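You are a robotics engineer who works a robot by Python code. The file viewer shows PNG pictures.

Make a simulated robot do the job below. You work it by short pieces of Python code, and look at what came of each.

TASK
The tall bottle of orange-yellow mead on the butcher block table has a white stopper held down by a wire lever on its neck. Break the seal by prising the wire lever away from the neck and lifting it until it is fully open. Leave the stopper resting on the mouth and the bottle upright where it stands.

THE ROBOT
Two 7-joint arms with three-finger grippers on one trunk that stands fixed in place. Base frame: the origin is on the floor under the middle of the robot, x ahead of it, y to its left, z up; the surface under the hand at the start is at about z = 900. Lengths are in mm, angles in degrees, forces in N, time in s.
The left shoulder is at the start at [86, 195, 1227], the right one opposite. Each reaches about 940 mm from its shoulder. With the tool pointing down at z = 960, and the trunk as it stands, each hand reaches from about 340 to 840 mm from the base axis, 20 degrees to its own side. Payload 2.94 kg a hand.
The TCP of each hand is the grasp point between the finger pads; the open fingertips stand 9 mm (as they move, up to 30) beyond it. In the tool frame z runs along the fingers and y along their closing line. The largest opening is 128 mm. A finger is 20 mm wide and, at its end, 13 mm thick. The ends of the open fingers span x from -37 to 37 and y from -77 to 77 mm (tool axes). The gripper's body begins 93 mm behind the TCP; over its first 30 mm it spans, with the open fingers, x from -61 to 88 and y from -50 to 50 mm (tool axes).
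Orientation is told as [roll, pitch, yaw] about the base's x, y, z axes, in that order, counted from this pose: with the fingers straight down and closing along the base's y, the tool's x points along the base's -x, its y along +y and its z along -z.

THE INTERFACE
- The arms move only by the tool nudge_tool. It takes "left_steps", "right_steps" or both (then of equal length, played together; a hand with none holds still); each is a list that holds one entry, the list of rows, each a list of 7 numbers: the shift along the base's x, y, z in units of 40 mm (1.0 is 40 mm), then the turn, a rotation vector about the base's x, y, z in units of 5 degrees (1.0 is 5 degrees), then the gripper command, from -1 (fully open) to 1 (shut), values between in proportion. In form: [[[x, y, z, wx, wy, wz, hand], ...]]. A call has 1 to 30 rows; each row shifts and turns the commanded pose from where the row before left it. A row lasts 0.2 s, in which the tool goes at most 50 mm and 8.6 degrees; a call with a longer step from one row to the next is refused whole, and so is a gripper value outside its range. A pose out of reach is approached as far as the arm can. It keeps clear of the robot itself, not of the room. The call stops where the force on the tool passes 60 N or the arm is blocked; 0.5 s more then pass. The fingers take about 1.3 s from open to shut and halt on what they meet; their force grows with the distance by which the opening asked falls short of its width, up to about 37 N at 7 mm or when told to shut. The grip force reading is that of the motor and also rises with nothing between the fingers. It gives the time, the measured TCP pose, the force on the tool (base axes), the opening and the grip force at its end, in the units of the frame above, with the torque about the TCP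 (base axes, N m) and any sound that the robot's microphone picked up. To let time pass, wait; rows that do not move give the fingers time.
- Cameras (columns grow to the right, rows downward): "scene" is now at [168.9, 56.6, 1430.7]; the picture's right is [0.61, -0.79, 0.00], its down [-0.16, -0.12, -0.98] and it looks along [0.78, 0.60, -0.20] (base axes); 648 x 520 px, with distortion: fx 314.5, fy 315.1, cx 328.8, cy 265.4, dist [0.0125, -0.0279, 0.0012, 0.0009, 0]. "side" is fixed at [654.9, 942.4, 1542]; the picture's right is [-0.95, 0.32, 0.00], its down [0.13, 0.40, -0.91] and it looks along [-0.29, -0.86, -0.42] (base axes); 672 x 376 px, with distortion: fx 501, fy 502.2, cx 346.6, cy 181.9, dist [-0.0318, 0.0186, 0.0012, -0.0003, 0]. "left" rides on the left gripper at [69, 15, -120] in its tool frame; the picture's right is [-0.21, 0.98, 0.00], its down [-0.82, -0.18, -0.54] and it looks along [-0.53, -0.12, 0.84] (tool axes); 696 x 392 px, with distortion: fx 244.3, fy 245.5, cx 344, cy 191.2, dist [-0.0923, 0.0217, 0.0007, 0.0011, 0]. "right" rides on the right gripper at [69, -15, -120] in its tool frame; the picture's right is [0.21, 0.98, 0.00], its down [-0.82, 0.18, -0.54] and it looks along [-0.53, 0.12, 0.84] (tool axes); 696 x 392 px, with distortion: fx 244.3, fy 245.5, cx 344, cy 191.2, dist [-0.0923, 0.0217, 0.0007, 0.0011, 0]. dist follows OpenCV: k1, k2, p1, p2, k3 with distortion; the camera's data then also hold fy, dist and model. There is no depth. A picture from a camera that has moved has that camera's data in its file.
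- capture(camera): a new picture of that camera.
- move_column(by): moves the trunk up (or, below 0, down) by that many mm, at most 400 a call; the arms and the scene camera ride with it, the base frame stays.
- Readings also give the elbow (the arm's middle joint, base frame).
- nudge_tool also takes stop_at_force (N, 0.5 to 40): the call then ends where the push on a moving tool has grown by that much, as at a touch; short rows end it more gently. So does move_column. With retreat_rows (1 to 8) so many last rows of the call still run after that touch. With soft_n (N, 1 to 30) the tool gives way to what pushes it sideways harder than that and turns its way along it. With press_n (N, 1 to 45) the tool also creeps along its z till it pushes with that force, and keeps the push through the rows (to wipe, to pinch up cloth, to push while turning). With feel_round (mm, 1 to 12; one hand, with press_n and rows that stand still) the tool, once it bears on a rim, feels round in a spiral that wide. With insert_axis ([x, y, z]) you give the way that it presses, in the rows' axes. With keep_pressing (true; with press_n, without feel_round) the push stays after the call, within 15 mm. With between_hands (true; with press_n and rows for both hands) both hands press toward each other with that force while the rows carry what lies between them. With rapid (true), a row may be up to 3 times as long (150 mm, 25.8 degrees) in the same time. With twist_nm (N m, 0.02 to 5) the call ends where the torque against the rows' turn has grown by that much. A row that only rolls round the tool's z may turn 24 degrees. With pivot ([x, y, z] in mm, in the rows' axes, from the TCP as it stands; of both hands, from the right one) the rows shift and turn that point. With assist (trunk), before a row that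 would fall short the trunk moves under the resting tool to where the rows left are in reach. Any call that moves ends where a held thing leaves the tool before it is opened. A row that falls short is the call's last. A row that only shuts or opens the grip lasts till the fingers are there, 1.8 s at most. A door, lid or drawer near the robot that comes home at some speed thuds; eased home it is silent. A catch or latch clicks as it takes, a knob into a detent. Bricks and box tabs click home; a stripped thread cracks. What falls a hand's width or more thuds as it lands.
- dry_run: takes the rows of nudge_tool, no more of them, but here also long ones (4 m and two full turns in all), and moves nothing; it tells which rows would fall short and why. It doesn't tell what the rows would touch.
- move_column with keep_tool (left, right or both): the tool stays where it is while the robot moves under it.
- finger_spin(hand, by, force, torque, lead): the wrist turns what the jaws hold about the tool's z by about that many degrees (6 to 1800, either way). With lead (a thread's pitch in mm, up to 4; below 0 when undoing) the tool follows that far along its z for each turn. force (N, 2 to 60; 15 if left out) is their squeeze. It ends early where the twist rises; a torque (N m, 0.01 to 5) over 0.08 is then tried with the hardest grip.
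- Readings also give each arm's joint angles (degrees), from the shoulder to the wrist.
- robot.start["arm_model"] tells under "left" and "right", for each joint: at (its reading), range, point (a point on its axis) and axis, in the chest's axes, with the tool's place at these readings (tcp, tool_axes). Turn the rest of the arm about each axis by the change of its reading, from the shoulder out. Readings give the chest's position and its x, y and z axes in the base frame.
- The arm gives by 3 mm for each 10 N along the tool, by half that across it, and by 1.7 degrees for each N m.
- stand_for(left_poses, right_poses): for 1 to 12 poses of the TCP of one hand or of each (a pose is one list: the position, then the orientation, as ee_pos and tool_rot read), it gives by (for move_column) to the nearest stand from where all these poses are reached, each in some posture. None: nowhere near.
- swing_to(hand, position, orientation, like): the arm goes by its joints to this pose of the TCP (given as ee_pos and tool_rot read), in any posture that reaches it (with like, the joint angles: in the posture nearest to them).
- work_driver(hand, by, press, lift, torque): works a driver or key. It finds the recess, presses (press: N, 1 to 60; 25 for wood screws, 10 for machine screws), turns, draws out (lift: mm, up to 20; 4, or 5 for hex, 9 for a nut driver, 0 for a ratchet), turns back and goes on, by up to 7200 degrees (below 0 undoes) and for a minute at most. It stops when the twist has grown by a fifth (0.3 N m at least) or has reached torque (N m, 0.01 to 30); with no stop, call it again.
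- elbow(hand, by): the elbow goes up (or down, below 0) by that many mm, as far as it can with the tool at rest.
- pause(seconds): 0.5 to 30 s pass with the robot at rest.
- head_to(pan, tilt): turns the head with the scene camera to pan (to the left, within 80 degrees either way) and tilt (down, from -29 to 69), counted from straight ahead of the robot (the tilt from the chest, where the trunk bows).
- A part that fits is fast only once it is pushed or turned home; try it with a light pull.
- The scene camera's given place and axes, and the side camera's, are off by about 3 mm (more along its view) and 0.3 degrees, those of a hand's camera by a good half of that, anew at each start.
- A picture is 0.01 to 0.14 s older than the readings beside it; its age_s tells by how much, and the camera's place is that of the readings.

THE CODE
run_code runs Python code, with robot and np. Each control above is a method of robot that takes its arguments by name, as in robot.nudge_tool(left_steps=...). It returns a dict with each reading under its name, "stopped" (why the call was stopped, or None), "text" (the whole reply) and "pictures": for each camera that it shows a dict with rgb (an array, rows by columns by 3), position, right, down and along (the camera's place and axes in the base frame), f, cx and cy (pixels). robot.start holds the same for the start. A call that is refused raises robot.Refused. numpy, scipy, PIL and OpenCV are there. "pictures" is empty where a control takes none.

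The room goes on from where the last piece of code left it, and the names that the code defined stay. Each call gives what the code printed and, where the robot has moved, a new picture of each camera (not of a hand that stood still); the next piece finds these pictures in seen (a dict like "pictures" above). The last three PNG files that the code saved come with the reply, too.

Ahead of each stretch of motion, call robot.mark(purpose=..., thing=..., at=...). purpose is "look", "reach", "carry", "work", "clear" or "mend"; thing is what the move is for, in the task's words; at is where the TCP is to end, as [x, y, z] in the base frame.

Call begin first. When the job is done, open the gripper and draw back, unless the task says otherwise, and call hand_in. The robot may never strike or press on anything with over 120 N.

Request:
begin()

```text
The code runs in /workdir/runs/start0.
time_s: 0.0
left_ee_pos: [373.1, 450.9, 1348.5]
left_tool_rot: [0.1, 0.0, 0.0]
left_force: [-1.4, -0.3, 0.1]
left_ft_torque: [0.0, 0.02, -0.01]
left_width: 128.1
left_gripper_force: 0.1
left_joint angles: [61.4, 129.7, -11.8, 93.3, 128.2, -112.4, 12.5]
left_elbow: [73.1, 492.0, 1441.0]
right_ee_pos: [478.8, 93.2, 1362.2]
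right_tool_rot: [-0.1, 0.0, 0.0]
right_force: [-0.2, -0.8, -0.1]
right_ft_torque: [-0.01, -0.01, 0.03]
right_width: 128.0
right_gripper_force: 0.0
right_joint angles: [142.9, 37.2, -61.9, 75.9, -63.4, 115.2, -99.3]
right_elbow: [404.3, -196.5, 1448.4]
trunk travel left (down, up): [-442.0, 105.0]
chest position: [46.3, 1.1, 1234.1]
chest axes: [[0.9049, 0.0, -0.4257], [0.0, 1.0, 0.0], [0.4257, 0.0, 0.9049]]
head pan, tilt: [37.5, 11.4]
at 0 s; pictures: scene, right, left, side
```

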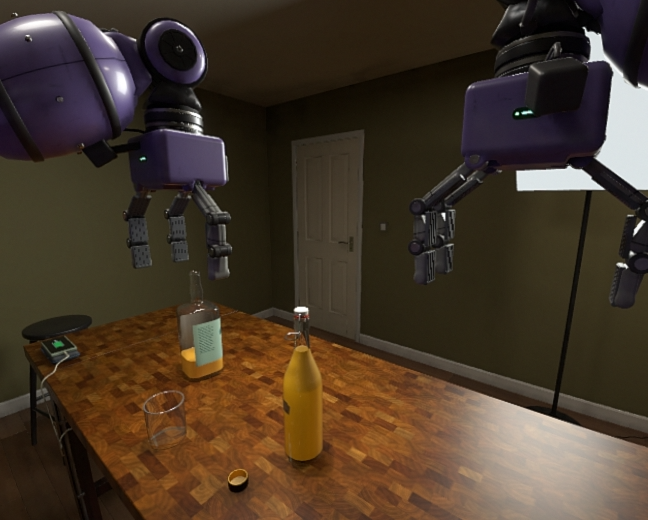

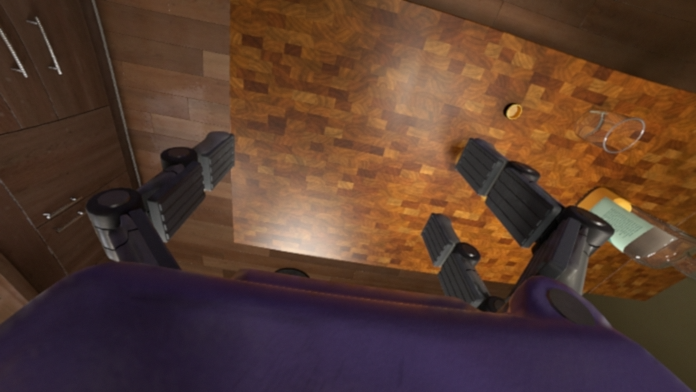

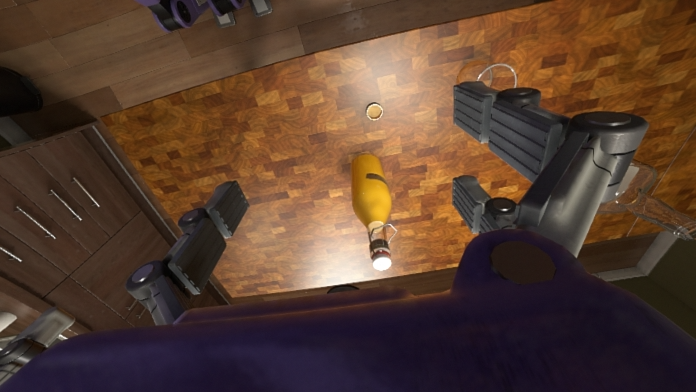

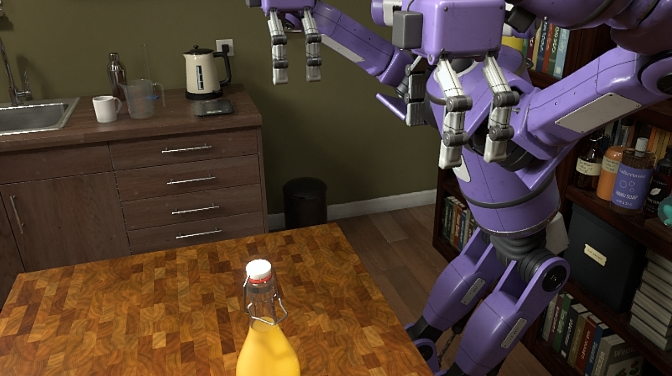

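```python
from PIL import Image
import cv2
P=robot.start['pictures']
for k,v in P.items():
    print(k,{a:b for a,b in v.items() if a!='rgb'})
def crop(p,box,name,s=8):
    im=Image.fromarray(p['rgb']).crop(box)
    im=im.resize((im.width*s,im.height*s),Image.BICUBIC); im.save(name)
crop(P['scene'],(275,295,330,365),'a.png',12)
crop(P['side'],(225,250,305,345),'b.png',10)
crop(P['left'],(350,205,415,280),'c.png',12)
print(robot.start['arm_model'])
```

```text
scene {'position': array([ 168.9,   56.6, 1430.7]), 'right': array([ 0.6083, -0.7937,  0.    ]), 'down': array([-0.1567, -0.1201, -0.9803]), 'along': array([ 0.7781,  0.5963, -0.1974]), 'f': 314.5, 'cx': 328.8, 'cy': 265.4, 'fy': 315.1, 'dist': array([ 0.0125, -0.0279,  0.0012,  0.0009,  0.    ]), 'model': 'radial', 'age_s': 0.031}
right {'position': array([ 410.6,   79.3, 1481.9]), 'right': array([-2.144e-01,  9.767e-01, -3.000e-04]), 'down': array([0.8209, 0.1803, 0.542 ]), 'along': array([ 0.5295,  0.1158, -0.8404]), 'f': 244.3, 'cx': 344.0, 'cy': 191.2, 'fy': 245.5, 'dist': array([-0.0923,  0.0217,  0.0007,  0.0011,  0.    ]), 'model': 'radial', 'age_s': 0.039}
left {'position': array([ 304.9,  465.3, 1467.7]), 'right': array([ 2.146e-01,  9.767e-01, -9.000e-04]), 'down': array([ 0.8211, -0.18  ,  0.5416]), 'along': array([ 0.5288, -0.1169, -0.8406]), 'f': 244.3, 'cx': 344.0, 'cy': 191.2, 'fy': 245.5, 'dist': array([-0.0923,  0.0217,  0.0007,  0.0011,  0.    ]), 'model': 'radial', 'age_s': 0.038}
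side {'position': array([ 654.9,  942.4, 1542. ]), 'right': array([-0.9491,  0.315 ,  0.    ]), 'down': array([ 0.1314,  0.396 , -0.9088]), 'along': array([-0.2863, -0.8625, -0.4172]), 'f': 501.0, 'cx': 346.6, 'cy': 181.9, 'fy': 502.2, 'dist': array([-0.0318,  0.0186,  0.0012, -0.0003,  0.    ]), 'model': 'radial', 'age_s': 0.092}
{'left': {'at': [61.37, 129.67, -11.84, 93.35, 128.2, -112.44, 12.51], 'range': [[-66.0, 170.0], [-23.0, 147.0], [-147.0, 147.0], [2.0, 144.0], [-164.0, 164.0], [-115.0, 115.0], [-172.0, 172.0]], 'point': [[20.0, 125.6, 0.0], [38.9, 195.3, 10.7], [2.3, 285.7, 59.7], [-63.4, 492.1, 197.5], [-2.4, 496.2, 291.3], [147.1, 450.4, 458.0], [170.5, 450.4, 408.3]], 'axis': [[0.0, -0.9553, -0.2955], [0.4792, -0.2594, 0.8385], [0.3356, -0.8286, -0.4481], [0.6954, 0.5389, -0.4755], [-0.654, 0.2002, -0.7296], [-0.1959, -0.9763, -0.0922], [-0.4258, 0.0, 0.9048]], 'slides': [False, False, False, False, False, False, False], 'tcp': [248.4, 450.4, 242.7], 'tool_axes': [[-0.9048, 0.0, -0.4258], [0.0, 1.0, 0.0], [0.4258, 0.0, -0.9048]]}, 'right': {'at': [142.85, 37.21, -61.94, 75.93, -63.38, 115.16, -99.31], 'range': [[-66.0, 170.0], [-23.0, 147.0], [-147.0, 147.0], [2.0, 144.0], [-164.0, 164.0], [-115.0, 115.0], [-172.0, 172.0]], 'point': [[20.0, -125.6, 0.0], [33.0, -187.1, 37.0], [95.0, -198.7, 126.2], [233.5, -196.0, 342.3], [247.0, -110.4, 413.2], [235.8, 93.6, 515.4], [259.3, 93.7, 465.7]], 'axis': [[0.0, -0.9553, 0.2955], [0.7971, -0.1784, -0.5769], [0.5674, -0.1058, 0.8166], [-0.8006, -0.3027, 0.517], [-0.0488, 0.8931, 0.4473], [-0.8926, 0.1619, -0.4208], [0.4264, 0.0002, -0.9045]], 'slides': [False, False, False, False, False, False, False], 'tcp': [337.3, 93.7, 300.1], 'tool_axes': [[-0.9045, 0.0002, -0.4264], [0.0001, 1.0, 0.0003], [0.4264, 0.0002, -0.9045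]]}}
at 0 s; pictures: a.png, b.png, c.png
```

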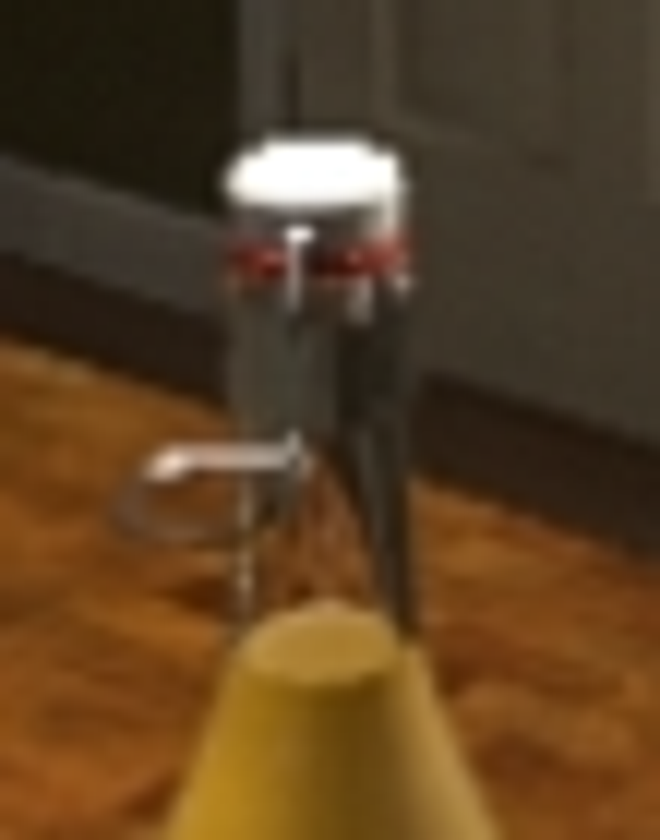

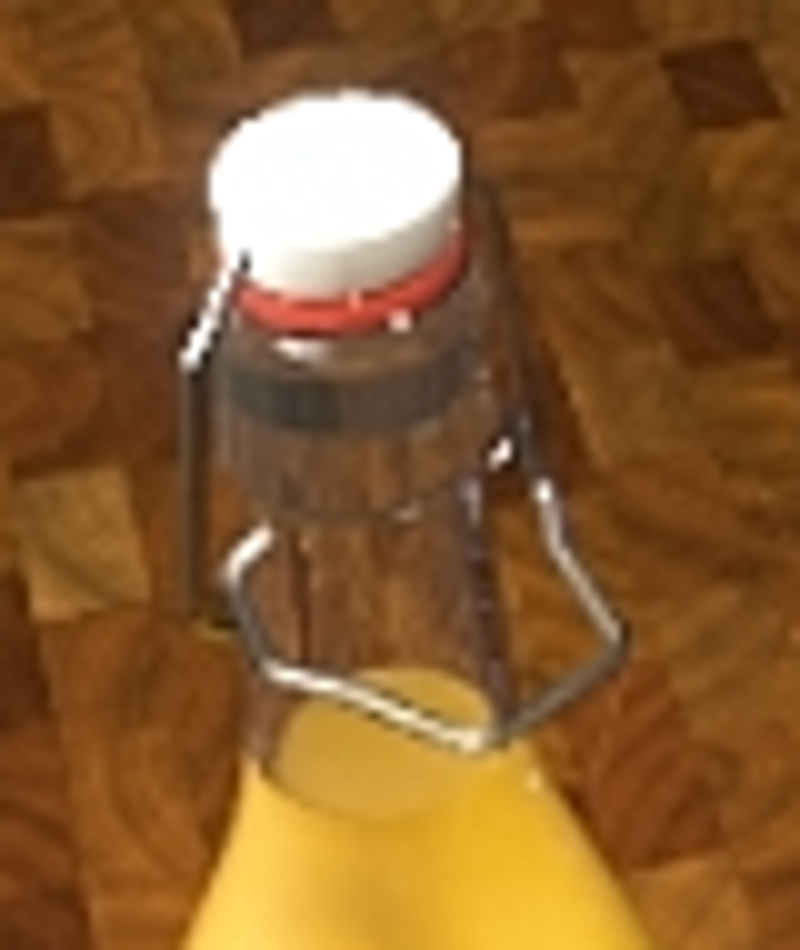

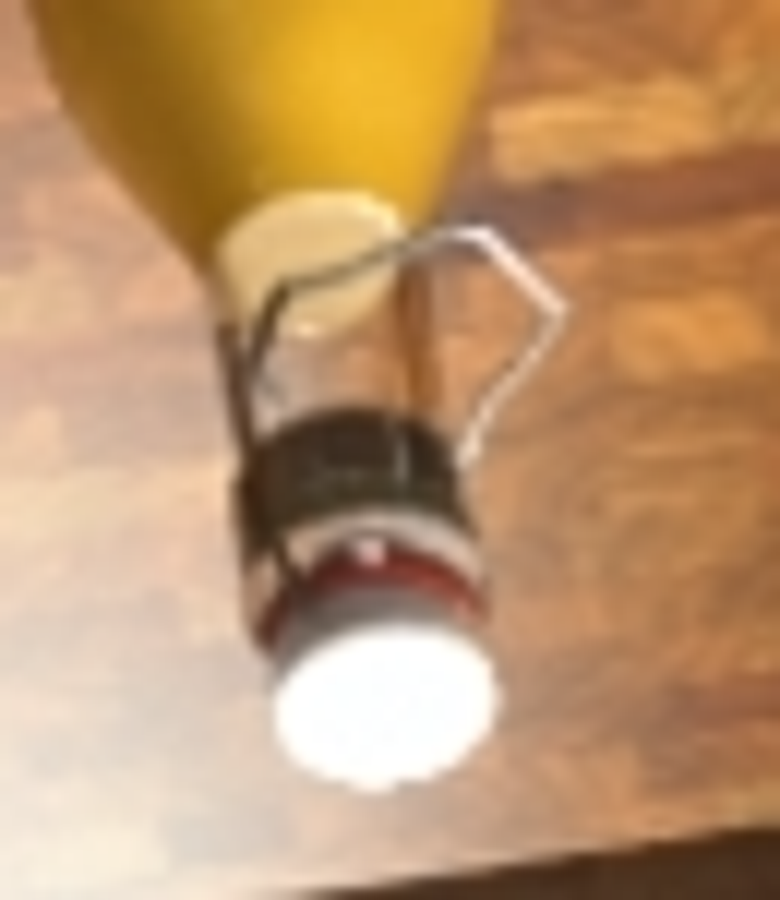

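```python
def K(p): return np.array([[p['f'],0,p['cx']],[0,p['fy'],p['cy']],[0,0,1.]])
def Rm(p): return np.array([p['right'],p['down'],p['along']],float)
def ray(p,u,v):
    x=cv2.undistortPointsIter(np.array([[[u,v]]],float),K(p),np.array(p['dist'],float),None,None,(3,100,1e-9))[0,0]
    d=Rm(p).T@np.array([x[0],x[1],1]); return np.array(p['position'],float),d/np.linalg.norm(d)
def proj(p,X):
    X=np.atleast_2d(np.array(X,float)); c=(X-p['position'])@Rm(p).T
    return cv2.projectPoints(c,np.zeros(3),np.zeros(3),K(p),np.array(p['dist'],float))[0][:,0]
def tri(obs):
    A=np.zeros((3,3));b=np.zeros(3);rs=[]
    for p,u,v in obs:
        o,d=ray(p,u,v);M=np.eye(3)-np.outer(d,d);A+=M;b+=M@o;rs.append((o,M))
    X=np.linalg.solve(A,b); return X.round(1),[round(float(np.linalg.norm(M@(X-o))),1) for o,M in rs]
def onz(p,u,v,z):
    o,d=ray(p,u,v); return o+d*(z-o[2])/d[2]
A=lambda X,Y:(P['scene'],275+(X+.5)/12-.5,295+(Y+.5)/12-.5)
B=lambda X,Y:(P['side'],225+(X+.5)/10-.5,250+(Y+.5)/10-.5)
C=lambda X,Y:(P['left'],350+(X+.5)/12-.5,205+(Y+.5)/12-.5)
print('top',tri([A(315,172),B(336,172),C(386,705)]))
print('tip',tri([A(112,505),B(480,745),C(563,312)]))
print('tip2',tri([B(480,745),C(563,312)]))
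print('cornerR',tri([A(160,465),B(625,645),C(482,235)]))
print('cornerR2',tri([B(625,645),C(482,235)]))
print('cornerL',tri([B(268,668),C(490,400)]))
print('bend R',tri([A(295,455),B(550,520),C(285,290)]))
print('liquid',tri([A(320,645),B(385,742),C(312,260)]))
print('base',onz(P['scene'],304,452,900),onz(P['scene'],304,462,900))
print('cap',tri([(P['scene'],238,476),(P['left'],374.5,111.5),(P['right'],513,111)]))
print('glass top',tri([(P['scene'],164,402),(P['left'],497,79),(P['right'],625,134)]))
print('bottle2',onz(P['scene'],203,372,900))
crop(P['scene'],(255,295,355,475),'a.png',6)
crop(P['left'],(320,130,430,290),'c.png',6)
```

```text
top (array([ 601.1,  459.5, 1221. ]), [4.6, 2.5, 2.8])
tip (array([ 592.1,  493.3, 1161.6]), [2.5, 1.7, 1.6])
tip2 (array([ 593.5,  491.8, 1160.3]), [0.0, 0.0])
cornerR (array([ 578.3,  482. , 1167.7]), [10.8, 5.4, 5.9])
cornerR2 (array([ 574.9,  482.2, 1162.4]), [0.2, 0.2])
cornerL (array([ 612.1,  477.7, 1161.4]), [4.3, 4.3])
bend R (array([ 582.2,  456.3, 1170.7]), [14.3, 7.9, 8.1])
liquid (array([ 600.4,  459.3, 1138.4]), [4.3, 1.7, 3.7])
base [604.75920307 458.66533708 900.        ] [584.65023028 440.67429263 900.        ]
cap (array([460.9, 498.6, 922.7]), [4.0, 3.3, 2.8])
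glass top (array([432. , 724.5, 998. ]), [8.5, 10.4, 2.2])
bottle2 [653.2275492  933.64266873 900.        ]
at 0 s; pictures: a.png, c.png
```

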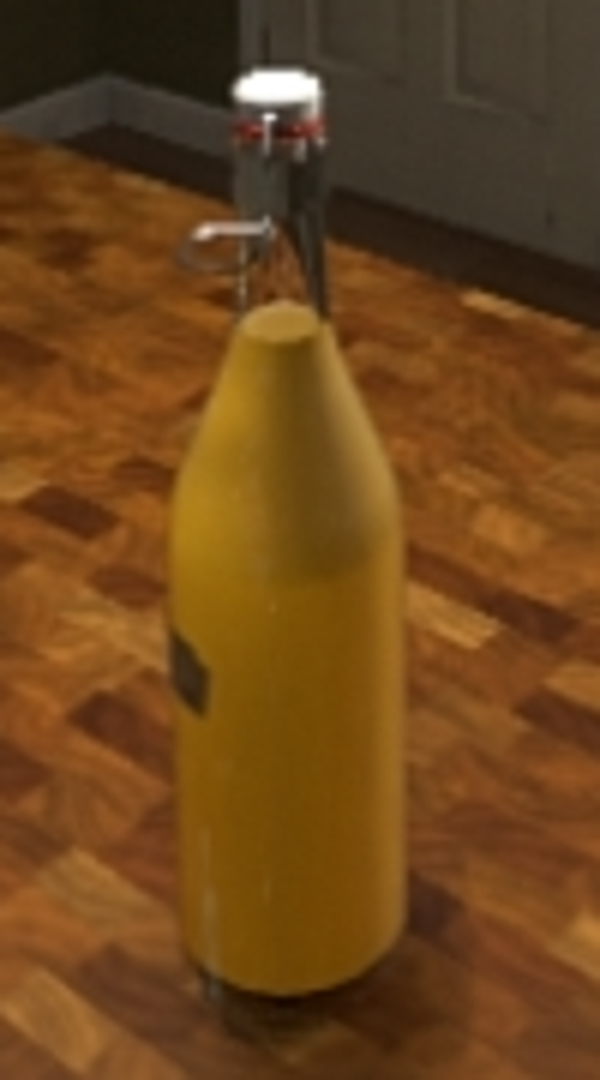

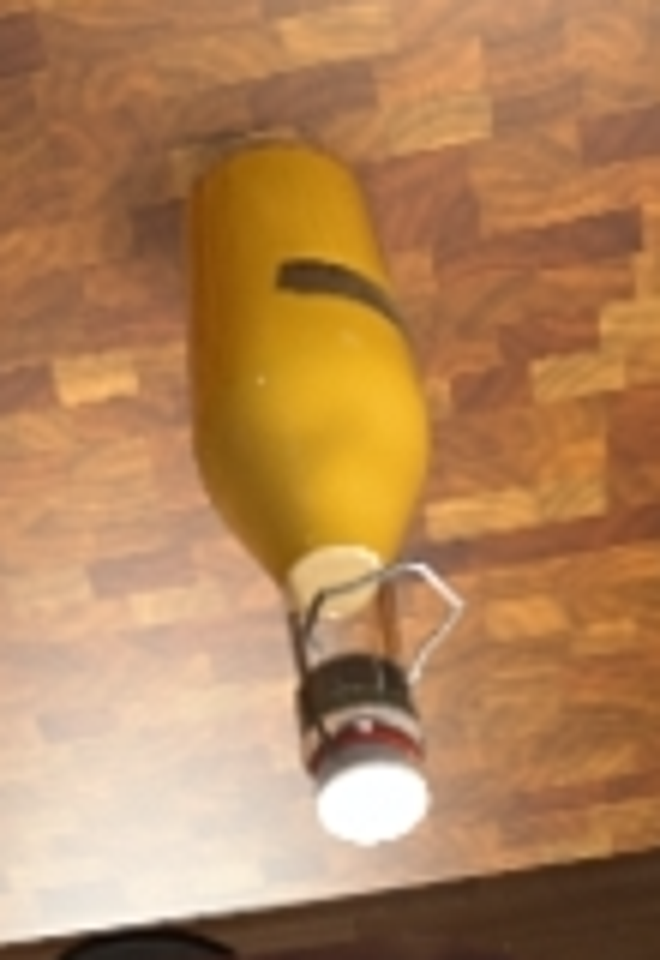

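```python
def avg(cam,n=6):
    ps=[robot.capture(camera=cam)['pictures'][cam] for i in range(n)]
    p=dict(ps[-1]); p['rgb']=np.mean([q['rgb'].astype(float) for q in ps],0).round().astype(np.uint8); return p
Q={c:avg(c) for c in ['scene','side','left']}
def crop(p,box,name,s=8,gamma=1.0):
    a=(255*(p['rgb']/255.)**gamma).astype(np.uint8)
    im=Image.fromarray(a).crop(box)
    im=im.resize((im.width*s,im.height*s),Image.LANCZOS); 
    if name: im.save(name)
    return im
crop(Q['scene'],(280,300,320,355),'a.png',18,0.6)
crop(Q['side'],(235,255,295,335),'b.png',14,0.7)
crop(Q['left'],(360,215,405,275),'c.png',18)
```

```text
at 0 s; pictures: a.png, b.png, c.png
```

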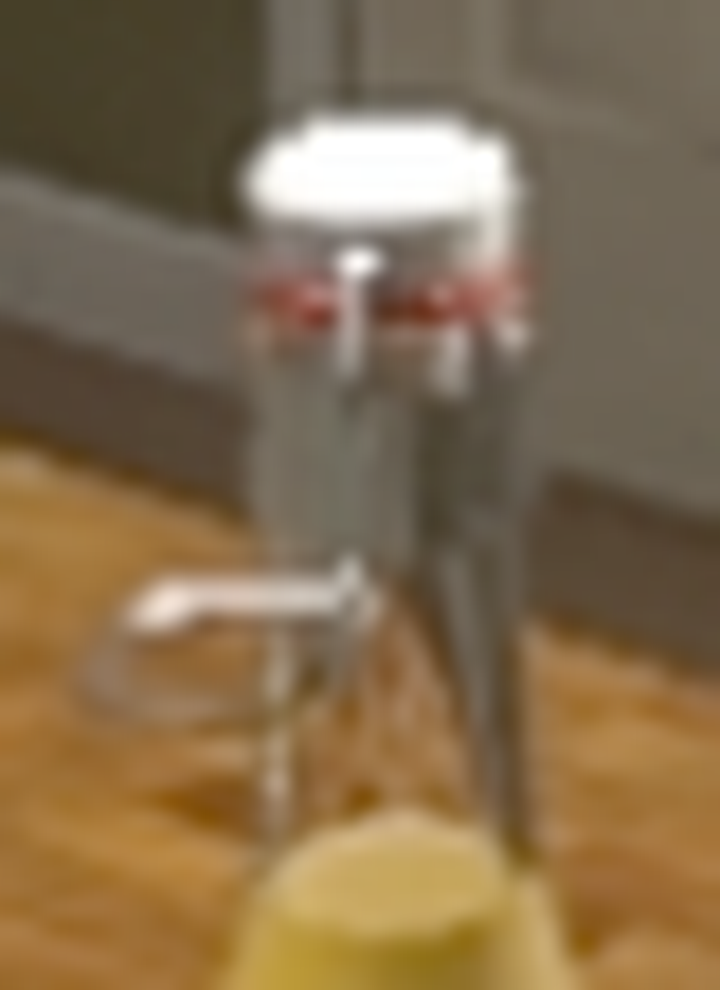

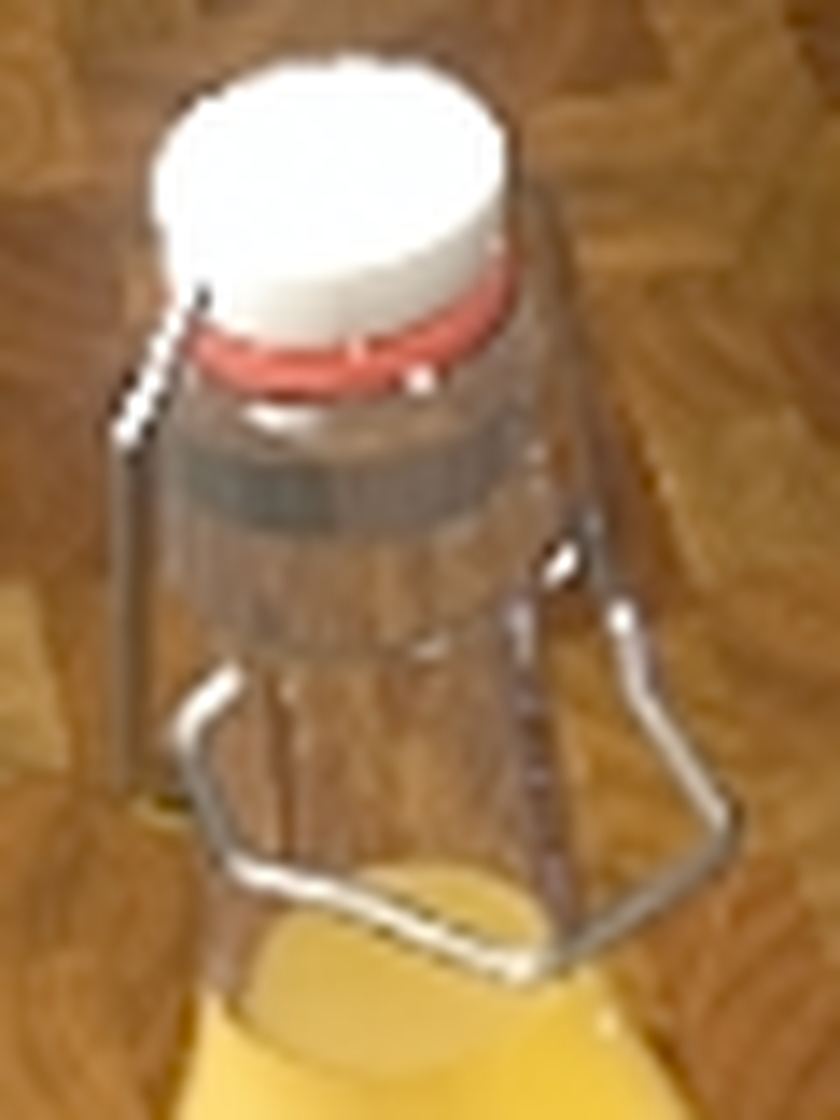

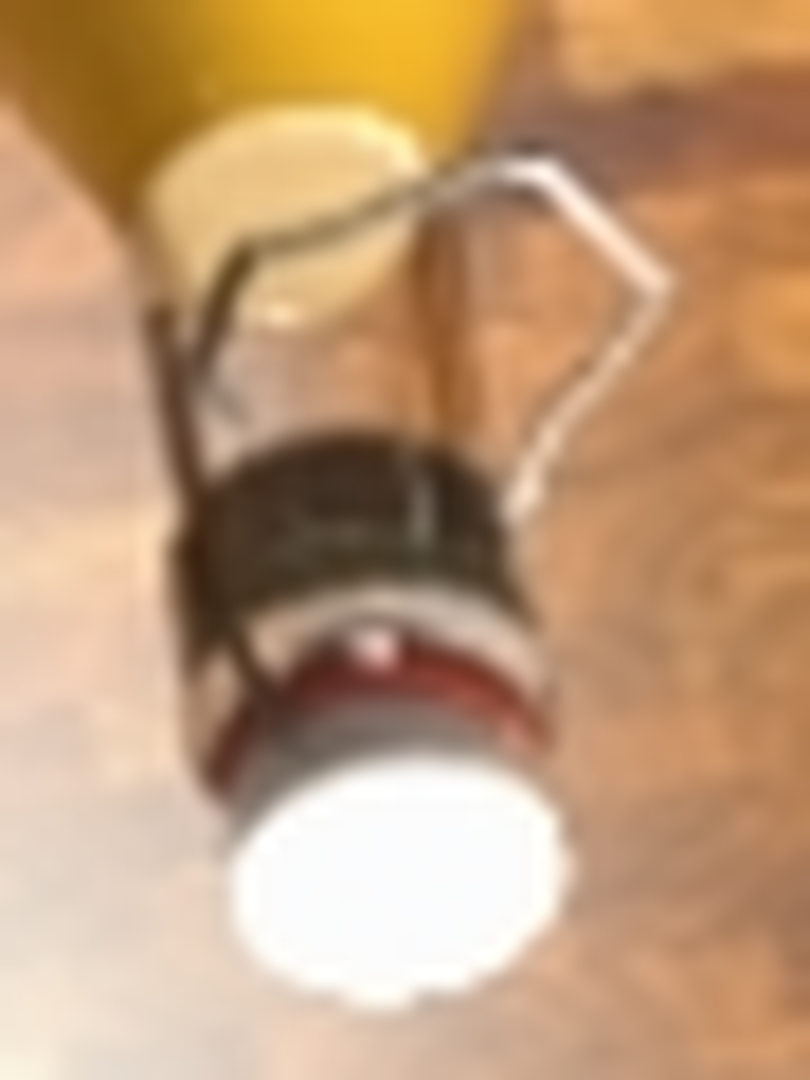

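```python
from scipy.optimize import least_squares
B=lambda X,Y:('side',235+(X+.5)/14-.5,255+(Y+.5)/14-.5)
C=lambda X,Y:('left',360+(X+.5)/18-.5,215+(Y+.5)/18-.5)
A=lambda X,Y:('scene',280+(X+.5)/18-.5,300+(Y+.5)/18-.5)
obs={'P0':[(1,B(235,675)),(-1,B(550,575)),(-1,C(235,420))],
'P1':[(1,B(185,735)),(-1,B(590,530)),(-1,C(195,385))],
'P2':[(1,B(238,868)),(-1,B(625,625)),(-1,C(245,250))],
'P3':[(1,B(345,895)),(-1,B(640,690)),(-1,C(350,228)),(1,C(550,440))],
'P5':[(1,B(535,972)),(-1,B(732,835)),(-1,C(545,170)),(1,C(668,287)),(-1,A(90,685)),(1,A(165,595))],
'B0':[(1,B(203,297)),(-1,C(280,725)),(-1,A(358,260))],
'B1':[(1,B(125,435)),(-1,B(560,230))],
'B2':[(1,B(130,800)),(-1,C(158,310))],
'top':[(0,B(330,170)),(0,C(400,878)),(0,A(380,172))],
'liq':[(0,B(400,968)),(0,C(288,215)),(0,A(390,875))]}
names=list(obs)
def pt(x,i,s):
    r,t,z=x[7+3*i:10+3*i]; a=np.radians(x[2]); er=np.array([np.cos(a),np.sin(a),0]); et=np.array([np.sin(a),-np.cos(a),0])
    if s==0: r=0
    return np.array([x[0],x[1],z])+r*er+s*t*et
def res(x):
    o=[]
    off={'side':x[3:5],'scene':x[5:7],'left':np.zeros(2)}
    for i,n in enumerate(names):
        for s,(c,u,v) in obs[n]:
            o+=list((proj(Q[c],pt(x,i,s))[0]+off[c]-[u,v])/0.5)
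    return np.r_[o,x[3:5]/3.5,x[5:7]/2.5]
x0=np.r_[601,459,120,0,0,0,0,np.tile([0,15,1180],len(names))]
f=least_squares(res,x0); print(f.x[:7].round(1),np.abs(f.fun).max())
for i,n in enumerate(names): print(n,f.x[7+3*i:10+3*i].round(1))
# profile from scene
im=Q['scene']['rgb'].astype(float)
hsv=cv2.cvtColor(Q['scene']['rgb'],cv2.COLOR_RGB2HSV)
for v in range(348,462,5):
    row=hsv[v,275:335]; m=(row[:,0]>=18)&(row[:,0]<30)&(row[:,1]>150)
    idx=np.where(m)[0]
    if len(idx):
        u0,u1=275+idx[0]-.5,275+idx[-1]+.5
        out=[]
        for u in (u0,u1):
            o,d=ray(Q['scene'],u-f.x[5],v-f.x[6]); s=((f.x[:2]-o[:2])@d[:2])/(d[:2]@d[:2]); X=o+s*d
            out.append((round(np.linalg.norm(X[:2]-f.x[:2]),1),round(X[2])))
        print(v,u0,u1,out)
```

```text
[596.9 458.1 117.6  -1.8   3.2   2.2  -2.8] 4.612188067612465
P0 [1.1000e+00 1.4700e+01 1.1767e+03]
P1 [7.000e-01 2.050e+01 1.176e+03]
P2 [   6.5   20.9 1166.7]
P3 [  14.7   16.4 1166.3]
P5 [  32.1   10.6 1164.5]
B0 [-1.0000e-01  1.4500e+01  1.2155e+03]
B1 [-1.2000e+00  2.1700e+01  1.2048e+03]
B2 [-6.0000e-01  2.5400e+01  1.1718e+03]
top [-55816.  -53620.9   1221. ]
liq [-7160.8 40753.6  1139. ]
348 296.5 308.5 [(np.float64(10.7), 1140), (np.float64(13.2), 1139)]
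353 292.5 310.5 [(np.float64(18.8), 1130), (np.float64(17.1), 1128)]
358 290.5 312.5 [(np.float64(23.1), 1119), (np.float64(21.0), 1117)]
363 288.5 315.5 [(np.float64(27.3), 1109), (np.float64(26.9), 1106)]
368 286.5 317.5 [(np.float64(31.6), 1099), (np.float64(30.9), 1095)]
373 284.5 319.5 [(np.float64(35.8), 1088), (np.float64(34.9), 1084)]
378 283.5 320.5 [(np.float64(38.2), 1077), (np.float64(36.8), 1073)]
383 282.5 320.5 [(np.float64(40.5), 1067), (np.float64(36.7), 1061)]
388 282.5 320.5 [(np.float64(40.8), 1055), (np.float64(36.7), 1050)]
393 283.5 321.5 [(np.float64(39.1), 1044), (np.float64(38.6), 1039)]
398 283.5 320.5 [(np.float64(39.5), 1033), (np.float64(36.5), 1027)]
403 285.5 320.5 [(np.float64(35.8), 1021), (np.float64(36.4), 1016)]
408 288.5 320.5 [(np.float64(30.0), 1008), (np.float64(36.3), 1004)]
413 284.5 320.5 [(np.float64(38.5), 998), (np.float64(36.2), 992)]
418 284.5 320.5 [(np.float64(38.8), 986), (np.float64(36.2), 981)]
423 285.5 319.5 [(np.float64(37.1), 974), (np.float64(34.0), 969)]
428 285.5 320.5 [(np.float64(37.4), 963), (np.float64(36.0), 957)]
433 286.5 319.5 [(np.float64(35.7), 950), (np.float64(33.8), 945)]
438 285.5 319.5 [(np.float64(38.1), 939), (np.float64(33.7), 932)]
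443 286.5 315.5 [(np.float64(36.4), 926), (np.float64(25.0), 920)]
448 286.5 316.5 [(np.float64(36.8), 914), (np.float64(27.0), 908)]
453 287.5 315.5 [(np.float64(35.0), 901), (np.float64(24.7), 895)]
458 290.5 311.5 [(np.float64(29.0), 888), (np.float64(16.0), 883)]
at 0 s; pictures: none, as the robot has not moved
```

```python
from scipy.spatial.transform import Rotation as Ro
R0=np.diag([-1.,1,-1])
def rot2R(r): return Ro.from_euler('xyz',r,degrees=True).as_matrix()@R0
def R2rot(R): return Ro.from_matrix(R@R0.T).as_euler('xyz',degrees=True)
def rv(v): return Ro.from_rotvec(np.radians(v)).as_matrix()
ez=np.array([0,0,1.])
def az(a): return np.array([np.cos(np.radians(a)),np.sin(np.radians(a)),0])
def Rzx(z,x): return np.c_[x,np.cross(z,x),z]
def rows_from(poses,g):
    out=[]
    for i in range(1,len(poses)):
        (p0,Ra),(p1,Rb)=poses[i-1],poses[i]
        gi=g[i-1] if hasattr(g,'__len__') else g
        out.append([float(x) for x in np.r_[(p1-p0)/40,np.degrees(Ro.from_matrix(Rb@Ra.T).as_rotvec())/5,gi]])
    return out
def ease(n,k=0.25):
    t=(np.arange(n)+.5)/n; v=np.minimum(1,np.minimum(t,1-t)/k); return np.r_[0,np.cumsum(v)/v.sum()]
def line(a,b,n,k=0.25):
    w=Ro.from_matrix(b[1]@a[1].T).as_rotvec()
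    return [(a[0]+(b[0]-a[0])*s,Ro.from_rotvec(w*s).as_matrix()@a[1]) for s in ease(n,k)]
st=robot.start
def pose(s,h): return np.array(s[h+'_ee_pos'],float),rot2R(s[h+'_tool_rot'])
AX=np.array([598.5,458.5,0]); er=az(118); et=az(28)
for a in (60,72):
  for up in (1,-1):
    Rr=Rzx(az(a),up*ez); g=AX+[0,0,1010]
    ps=line(pose(st,'right'),(g-110*az(a),Rr),24)+[(g-55*az(a),Rr),(g+5*az(a),Rr)]
    print('R',a,up,robot.dry_run(right_steps=[rows_from(ps,-1)])['text'])
piv=AX+[0,0,1176]
for nm,Rl,p in (('C',Rzx(et,er),AX+34*er+[0,0,1224]),('B',Rzx(-er,et),AX+34*er+[0,0,1224])):
    ps=line(pose(st,'left'),(p-70*Rl[:,2],Rl),20)+[(p,Rl)]+[(piv+rv(et*t)@(p-piv),rv(et*t)@Rl) for t in range(10,81,10)]
    print(nm,ps[-1][0],robot.dry_run(left_steps=[rows_from(ps,-1)])['text'])
```

```text
R 60 1 every row is in reach
R 60 -1 right hand would fall short: row 17, 18, 19, 20, 21, 22, 23, 24, 25, 26 (row 17: joint 5 at its end (1 is at the shoulder); short by 12.0 mm and 3.0 degrees; another posture of the arm reaches the last pose; with assist the robot looks for a place from which the rows are in reach)
R 72 1 every row is in reach
R 72 -1 every row is in reach
C [ 617.92050531  421.9753417  1217.81857613] left hand would fall short: row 15, 16, 17, 18, 19, 20 (row 15: joint 2, 4 at its end (1 is at the shoulder); short by 8.0 mm and 5.0 degrees; another posture of the arm reaches the last pose; with assist the robot looks for a place from which the rows are in reach)
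B [ 617.92050531  421.9753417  1217.81857613] left hand would fall short: row 10, 11, 12, 13, 14, 15, 16, 17, 18, 19, 20, 21, 22, 23, 24, 25, 26 (row 10: the arm would meet the robot's body; short by 16.0 mm and 10.0 degrees; another posture of the arm reaches the last pose; with assist the robot looks for a place from which the rows are in reach)
at 0 s; pictures: scene, side
```

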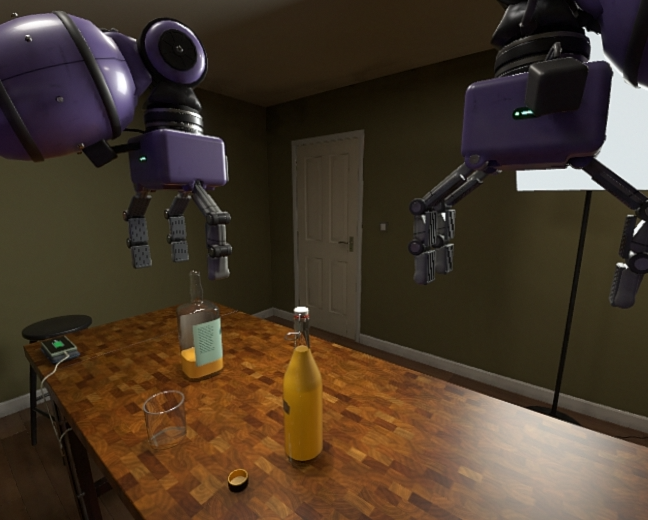

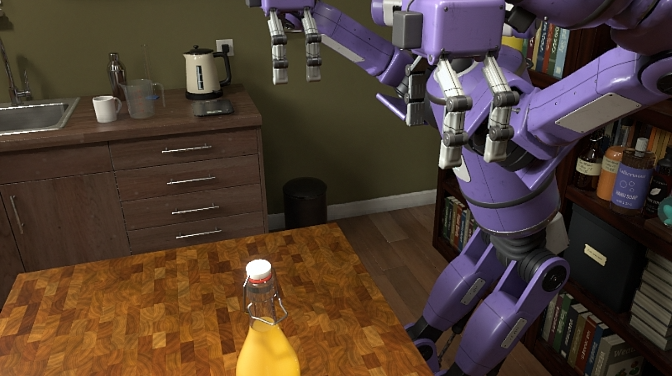

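```python
AM=st['arm_model']
print([k for k in st])
def fk(h,q,s=st):
    m=AM[h]; R=np.eye(3); t=np.zeros(3); pts=[]
    for i in range(7):
        p=np.array(m['point'][i]); a=np.array(m['axis'][i]); a=a/np.linalg.norm(a)
        pts.append(R@p+t)
        Ri=rv(a*(q[i]-m['at'][i])); t=t+R@(p-Ri@p); R=R@Ri
    Cx=np.array(s['chest axes']).T; c=np.array(s['chest position'])
    return c+Cx@(R@np.array(m['tcp'])+t), Cx@R@np.array(m['tool_axes']).T, np.array([c+Cx@p for p in pts])
print([np.round(x,2) for x in fk('left',st['left_joint angles'])])
def ik(h,q0,p,R,s=st):
    rg=np.array(AM[h]['range']); mid=rg.mean(1); hw=(rg[:,1]-rg[:,0])/2
    def r(q):
        a,b,_=fk(h,q,s); return np.r_[a-p,5*np.degrees(Ro.from_matrix(b@R.T).as_rotvec()),0.03*(q-q0),0.5*((q-mid)/hw)**4]
    f=least_squares(r,np.clip(q0,rg[:,0]+.1,rg[:,1]-.1),bounds=(rg[:,0],rg[:,1])); return f.x,np.linalg.norm(f.fun[:6])
def sim(h,ps,s=st,every=3):
    q=np.array(s[h+'_joint angles'],float)
    for i,(p,R) in enumerate(ps[1:]):
        q,e=ik(h,q,p,R,s)
        if i%every==every-1 or i==len(ps)-2:
            J=fk(h,q,s)[2]; print(i+1,q.round(),round(e,1),'elb',J[3].round(),'wr',J[5].round())
np.set_printoptions(suppress=True,linewidth=160)
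for a in (28,15,0):
    Rl=Rzx(az(a),az(a+90)); p=AX+34*er+[0,0,1220]
    ps=line(pose(st,'left'),(p+70*er,Rl),20)+[(p,Rl)]+[(piv+rv(et*t)@(p-piv),rv(et*t)@Rl) for t in range(10,91,10)]
    print(a,robot.dry_run(left_steps=[rows_from(ps,-1)])['text']); sim('left',ps)
Rr=Rzx(az(72),ez); g=AX+[0,0,1000]
sim('right',line(pose(st,'right'),(g-110*az(72),Rr),24)+[(g+5*az(72),Rr)])
```

```text
['stopped', 'text', 'time_s', 'left_ee_pos', 'left_tool_rot', 'left_force', 'left_ft_torque', 'left_width', 'left_gripper_force', 'left_joint angles', 'left_elbow', 'right_ee_pos', 'right_tool_rot', 'right_force', 'right_ft_torque', 'right_width', 'right_gripper_force', 'right_joint angles', 'right_elbow', 'trunk travel left (down, up)', 'chest position', 'chest axes', 'head pan, tilt', 'pictures', 'arm_model']
[array([ 374.55,  451.5 , 1348.6 ]), array([[-1., -0.,  0.],
       [-0.,  1., -0.],
       [-0., -0., -1.]]), array([[  64.4 ,  126.7 , 1225.59],
       [  86.06,  196.4 , 1227.23],
       [  73.75,  286.77, 1287.17],
       [  72.82,  493.11, 1439.92],
       [ 167.85,  497.24, 1499.  ],
       [ 373.97,  451.52, 1586.55],
       [ 374.12,  451.52, 1531.61]])]
28 every row is in reach
3 [  62.  132.  -14.   97.  125. -108.    9.] 0.0 elb [  64.  488. 1447.] wr [ 371.  437. 1578.]
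6 [ 68. 133. -20. 108. 111. -96.   5.] 0.0 elb [  50.  490. 1442.] wr [ 361.  403. 1539.]
9 [ 75. 135. -32. 121.  92. -81.   4.] 0.0 elb [  31.  492. 1435.] wr [ 347.  379. 1474.]
12 [ 78. 136. -46. 132.  64. -66.  10.] 0.0 elb [  20.  494. 1428.] wr [ 335.  377. 1391.]
15 [ 79. 133. -63. 136.  24. -57.  24.] 0.0 elb [  32.  506. 1413.] wr [ 332.  401. 1298.]
18 [ 77. 129. -74. 132.  -7. -57.  36.] 0.0 elb [  55.  519. 1395.] wr [ 338.  431. 1232.]
21 [ 80. 118. -71. 133.  -4. -68.  27.] 0.0 elb [ 110.  536. 1360.] wr [ 372.  377. 1220.]
24 [ 80. 115. -66. 134.  -0. -71.  -7.] 0.0 elb [ 129.  538. 1350.] wr [ 385.  353. 1231.]
27 [ 80. 109. -65. 133.   1. -76. -41.] 0.0 elb [ 157.  540. 1331.] wr [ 398.  328. 1227.]
30 [ 81. 104. -66. 133.  -1. -80. -72.] 0.0 elb [ 184.  538. 1312.] wr [ 409.  308. 1210.]
15 every row is in reach
3 [  63.  132.  -15.   97.  125. -107.    9.] 0.0 elb [  62.  489. 1445.] wr [ 369.  438. 1578.]
6 [ 72. 133. -24. 109. 112. -94.   2.] 0.0 elb [  40.  492. 1438.] wr [ 351.  409. 1539.]
9 [ 82. 137. -39. 122.  93. -75.  -2.] 0.0 elb [   9.  493. 1427.] wr [ 329.  395. 1472.]
12 [ 88. 139. -57. 132.  65. -54.   3.] 0.0 elb [ -13.  495. 1413.] wr [ 312.  405. 1389.]
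15 [ 97. 137. -82. 134.  19. -40.  18.] 0.0 elb [ -11.  513. 1379.] wr [ 308.  441. 1296.]
18 [ 108.  134. -102.  128.  -20.  -35.   35.] 0.0 elb [   3.  529. 1345.] wr [ 317.  480. 1232.]
21 [ 109.  125. -102.  131.  -18.  -46.   30.] 0.0 elb [  59.  541. 1341.] wr [ 353.  427. 1220.]
24 [104. 122. -88. 132.   3. -48. -13.] 0.0 elb [  77.  540. 1350.] wr [ 369.  397. 1258.]
27 [103. 116. -81. 132.  16. -60. -50.] 0.0 elb [ 119.  540. 1346.] wr [ 391.  355. 1274.]
30 [103. 107. -81. 132.  19. -74. -80.] 0.0 elb [ 173.  536. 1334.] wr [ 414.  311. 1263.]
0 left hand would fall short: row 14, 15, 16 (row 14: the arm would meet the robot's body; short by 14.0 mm and 6.0 degrees; another posture of the arm reaches the last pose; with assist the robot looks for a place from which the rows are in reach)
3 [  65.  132.  -16.   97.  125. -107.    8.] 0.0 elb [  60.  490. 1443.] wr [ 366.  440. 1577.]
6 [ 77. 134. -29. 110. 113. -91.  -1.] 0.0 elb [  29.  493. 1432.] wr [ 341.  419. 1538.]
9 [ 89. 139. -47. 123.  96. -68.  -9.] 0.0 elb [ -13.  494. 1414.] wr [ 311.  416. 1470.]
12 [ 98. 143. -67. 131.  70. -42. -11.] 0.0 elb [ -41.  496. 1390.] wr [ 292.  441. 1385.]
15 [117. 141. -98. 128.  30. -21.  -5.] 0.0 elb [ -43.  519. 1324.] wr [ 292.  491. 1293.]
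18 [ 143.  143. -123.  118.    8.   -6.   -9.] 0.0 elb [ -30.  532. 1238.] wr [ 307.  540. 1231.]
21 [ 157.  140. -135.  122.    0.  -14.   -7.] 0.0 elb [  11.  542. 1213.] wr [ 345.  489. 1220.]
24 [ 122.  128. -101.  125.   27.  -25.  -39.] 0.0 elb [  41.  543. 1325.] wr [ 364.  452. 1287.]
27 [117. 119. -88. 127.  44. -48. -74.] 0.0 elb [  96.  542. 1342.] wr [ 397.  391. 1324.]
30 [117. 107. -86. 127.  43. -72. -94.] 0.0 elb [ 172.  533. 1344.] wr [ 434.  321. 1322.]
3 [143.  39. -66.  77. -59. 109. -97.] 0.0 elb [ 402. -204. 1446.] wr [ 492.   90. 1585.]
6 [137.  40. -68.  79. -55.  96. -88.] 0.0 elb [ 419. -221. 1412.] wr [ 527.   76. 1530.]
9 [127.  42. -67.  85. -55.  77. -77.] 0.0 elb [ 439. -246. 1353.] wr [ 557.   58. 1440.]
12 [115.  42. -68.  91. -57.  55. -68.] 0.0 elb [ 449. -265. 1286.] wr [ 566.   47. 1335.]
15 [105.  40. -70.  95. -62.  32. -59.] 0.0 elb [ 450. -268. 1216.] wr [ 555.   52. 1222.]
18 [ 98.  34. -77.  93. -65.   6. -51.] 0.0 elb [ 445. -246. 1154.] wr [ 528.   78. 1107.]
21 [ 90.  25. -78.  87. -65.  -9. -51.] 0.0 elb [ 427. -210. 1089.] wr [ 501.  113. 1026.]
24 [ 85.  22. -76.  84. -67. -12. -50.] 0.0 elb [ 413. -195. 1060.] wr [ 491.  128. 1000.]
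25 [101.   3. -90.  54. -91. -20.  -7.] 0.1 elb [ 413.  -58. 1119.] wr [ 526.  237. 1000.]
at 0 s; pictures: scene, side
```

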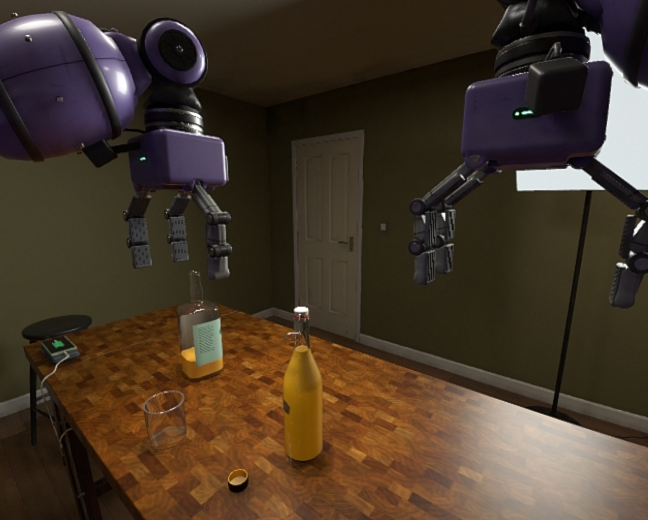

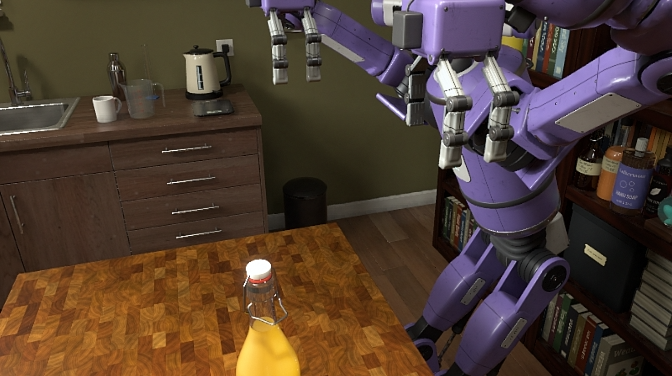

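```python
Rr=Rzx(az(72),ez); g=AX+[0,0,1010]
Rl=Rzx(et,er); pl=AX+34*er+6*et+[0,0,1221]
rr=rows_from(line(pose(st,'right'),(g-95*az(72),Rr),24),-1)
rl=rows_from(line(pose(st,'left'),(pl+50*er,Rl),24),-1)
d=robot.dry_run(left_steps=[rl],right_steps=[rr])['text']; print(d)
if d.startswith('every row'):
    robot.mark(purpose='reach',thing='bottle of mead',at=[float(x) for x in g])
    s=robot.nudge_tool(left_steps=[rl],right_steps=[rr]); print(s['text'])
```

```text
every row is in reach
time_s: 5.2
left_ee_pos: [565.8, 536.8, 1218.7]
left_tool_rot: [90.1, 0.2, -62.1]
left_force: [-0.4, -0.8, -0.5]
left_ft_torque: [-0.02, 0.05, -0.01]
left_width: 128.1
left_gripper_force: 0.2
left_joint angles: [65.6, 125.5, -64.6, 130.2, -9.7, -60.0, 38.9]
left_elbow: [86.1, 519.7, 1398.3]
right_ee_pos: [569.0, 368.7, 1009.2]
right_tool_rot: [-34.8, 90.0, -143.1]
right_force: [-0.4, 0.6, 0.9]
right_ft_torque: [0.01, 0.03, -0.01]
right_width: 128.0
right_gripper_force: 0.1
right_joint angles: [90.8, 20.3, -80.3, 82.0, -66.5, -15.7, -44.8]
right_elbow: [428.0, -177.8, 1086.9]
left joints allow a turn about the tool's z of: [240.0, -140.0]
right joints allow a turn about the tool's z of: [360.0, -10.0]
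trunk travel left (down, up): [-442.0, 105.0]
chest position: [46.4, 1.3, 1234.0]
chest axes: [[0.9047, -0.0001, -0.426], [0.0, 1.0, -0.0002], [0.426, 0.0001, 0.9047]]
head pan, tilt: [37.5, 11.4]
at 5 s; pictures: scene, right, left, side
```

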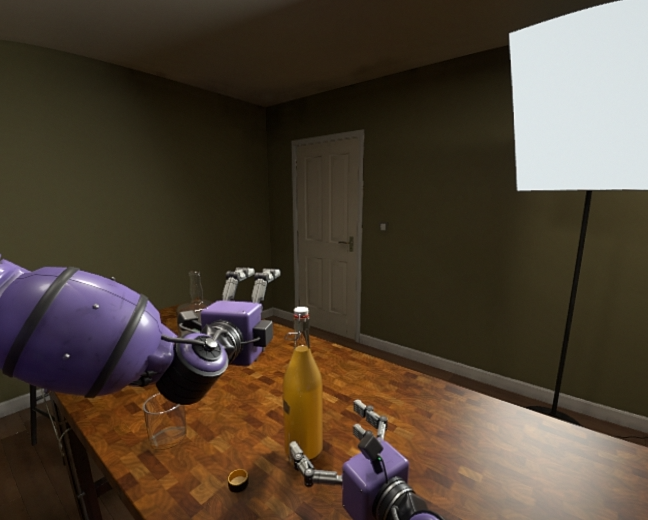

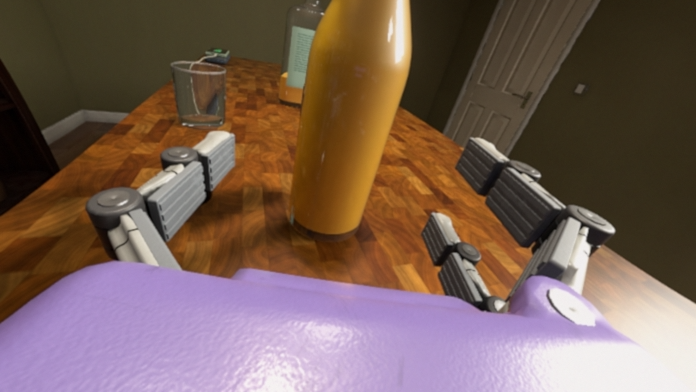

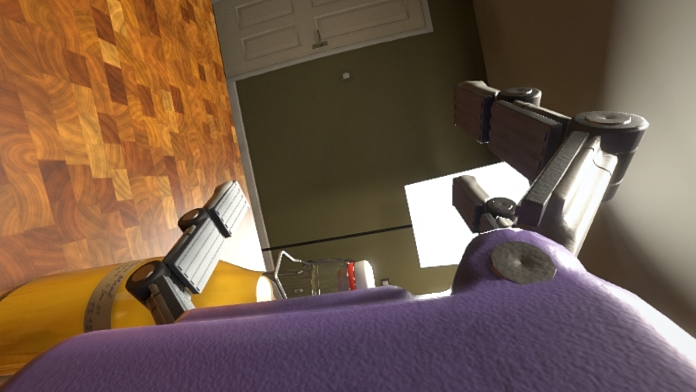

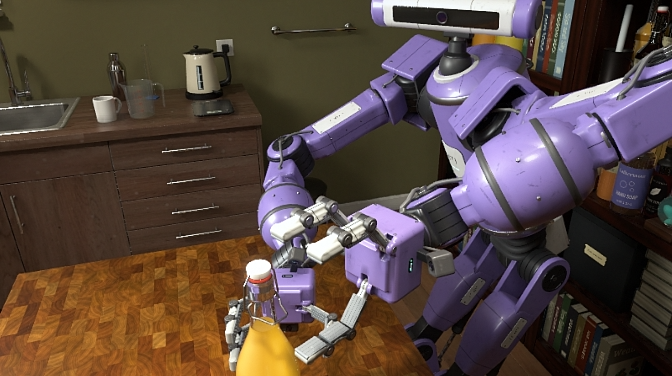

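```python
S1={c:avg(c,4) for c in ['right','left','side']}
from PIL import ImageDraw
WI=[(1,14.7,0.5),(0.7,20.5,0),(6.5,20.9,-9.3),(14.7,16.4,-9.7),(32.1,10.6,-11.5)]
def wire(piv,a=118,ang=0):
    e1,e2=az(a),az(a-90)
    pts=[r*e1-t*e2+z*ez for r,t,z in WI]+[r*e1+t*e2+z*ez for r,t,z in WI[::-1]]
    return np.array([piv+rv(e2*ang)@p for p in pts])
def circ(c,r,z): return np.array([[c[0],c[1],z]+r*az(a) for a in range(0,361,10)])
def over(p,box,name,s,polys,gamma=1.0):
    im=crop(p,box,None,s,gamma); d=ImageDraw.Draw(im)
    for L in polys:
        uv=(proj(p,L)-box[:2]+.5)*s-.5; d.line([tuple(x) for x in uv],fill=(0,255,255),width=1)
    im.save(name)
over(S1['right'],(260,0,440,260),'a.png',4,[circ(AX,41,z) for z in (905,940,980,1010,1040,1060)])
over(S1['left'],(200,170,390,320),'b.png',6,[wire(piv),circ(AX,14,1221)],0.8)
crop(S1['side'],(230,250,380,376),'c.png',6)
```

```text
at 5 s; pictures: a.png, b.png, c.png
```

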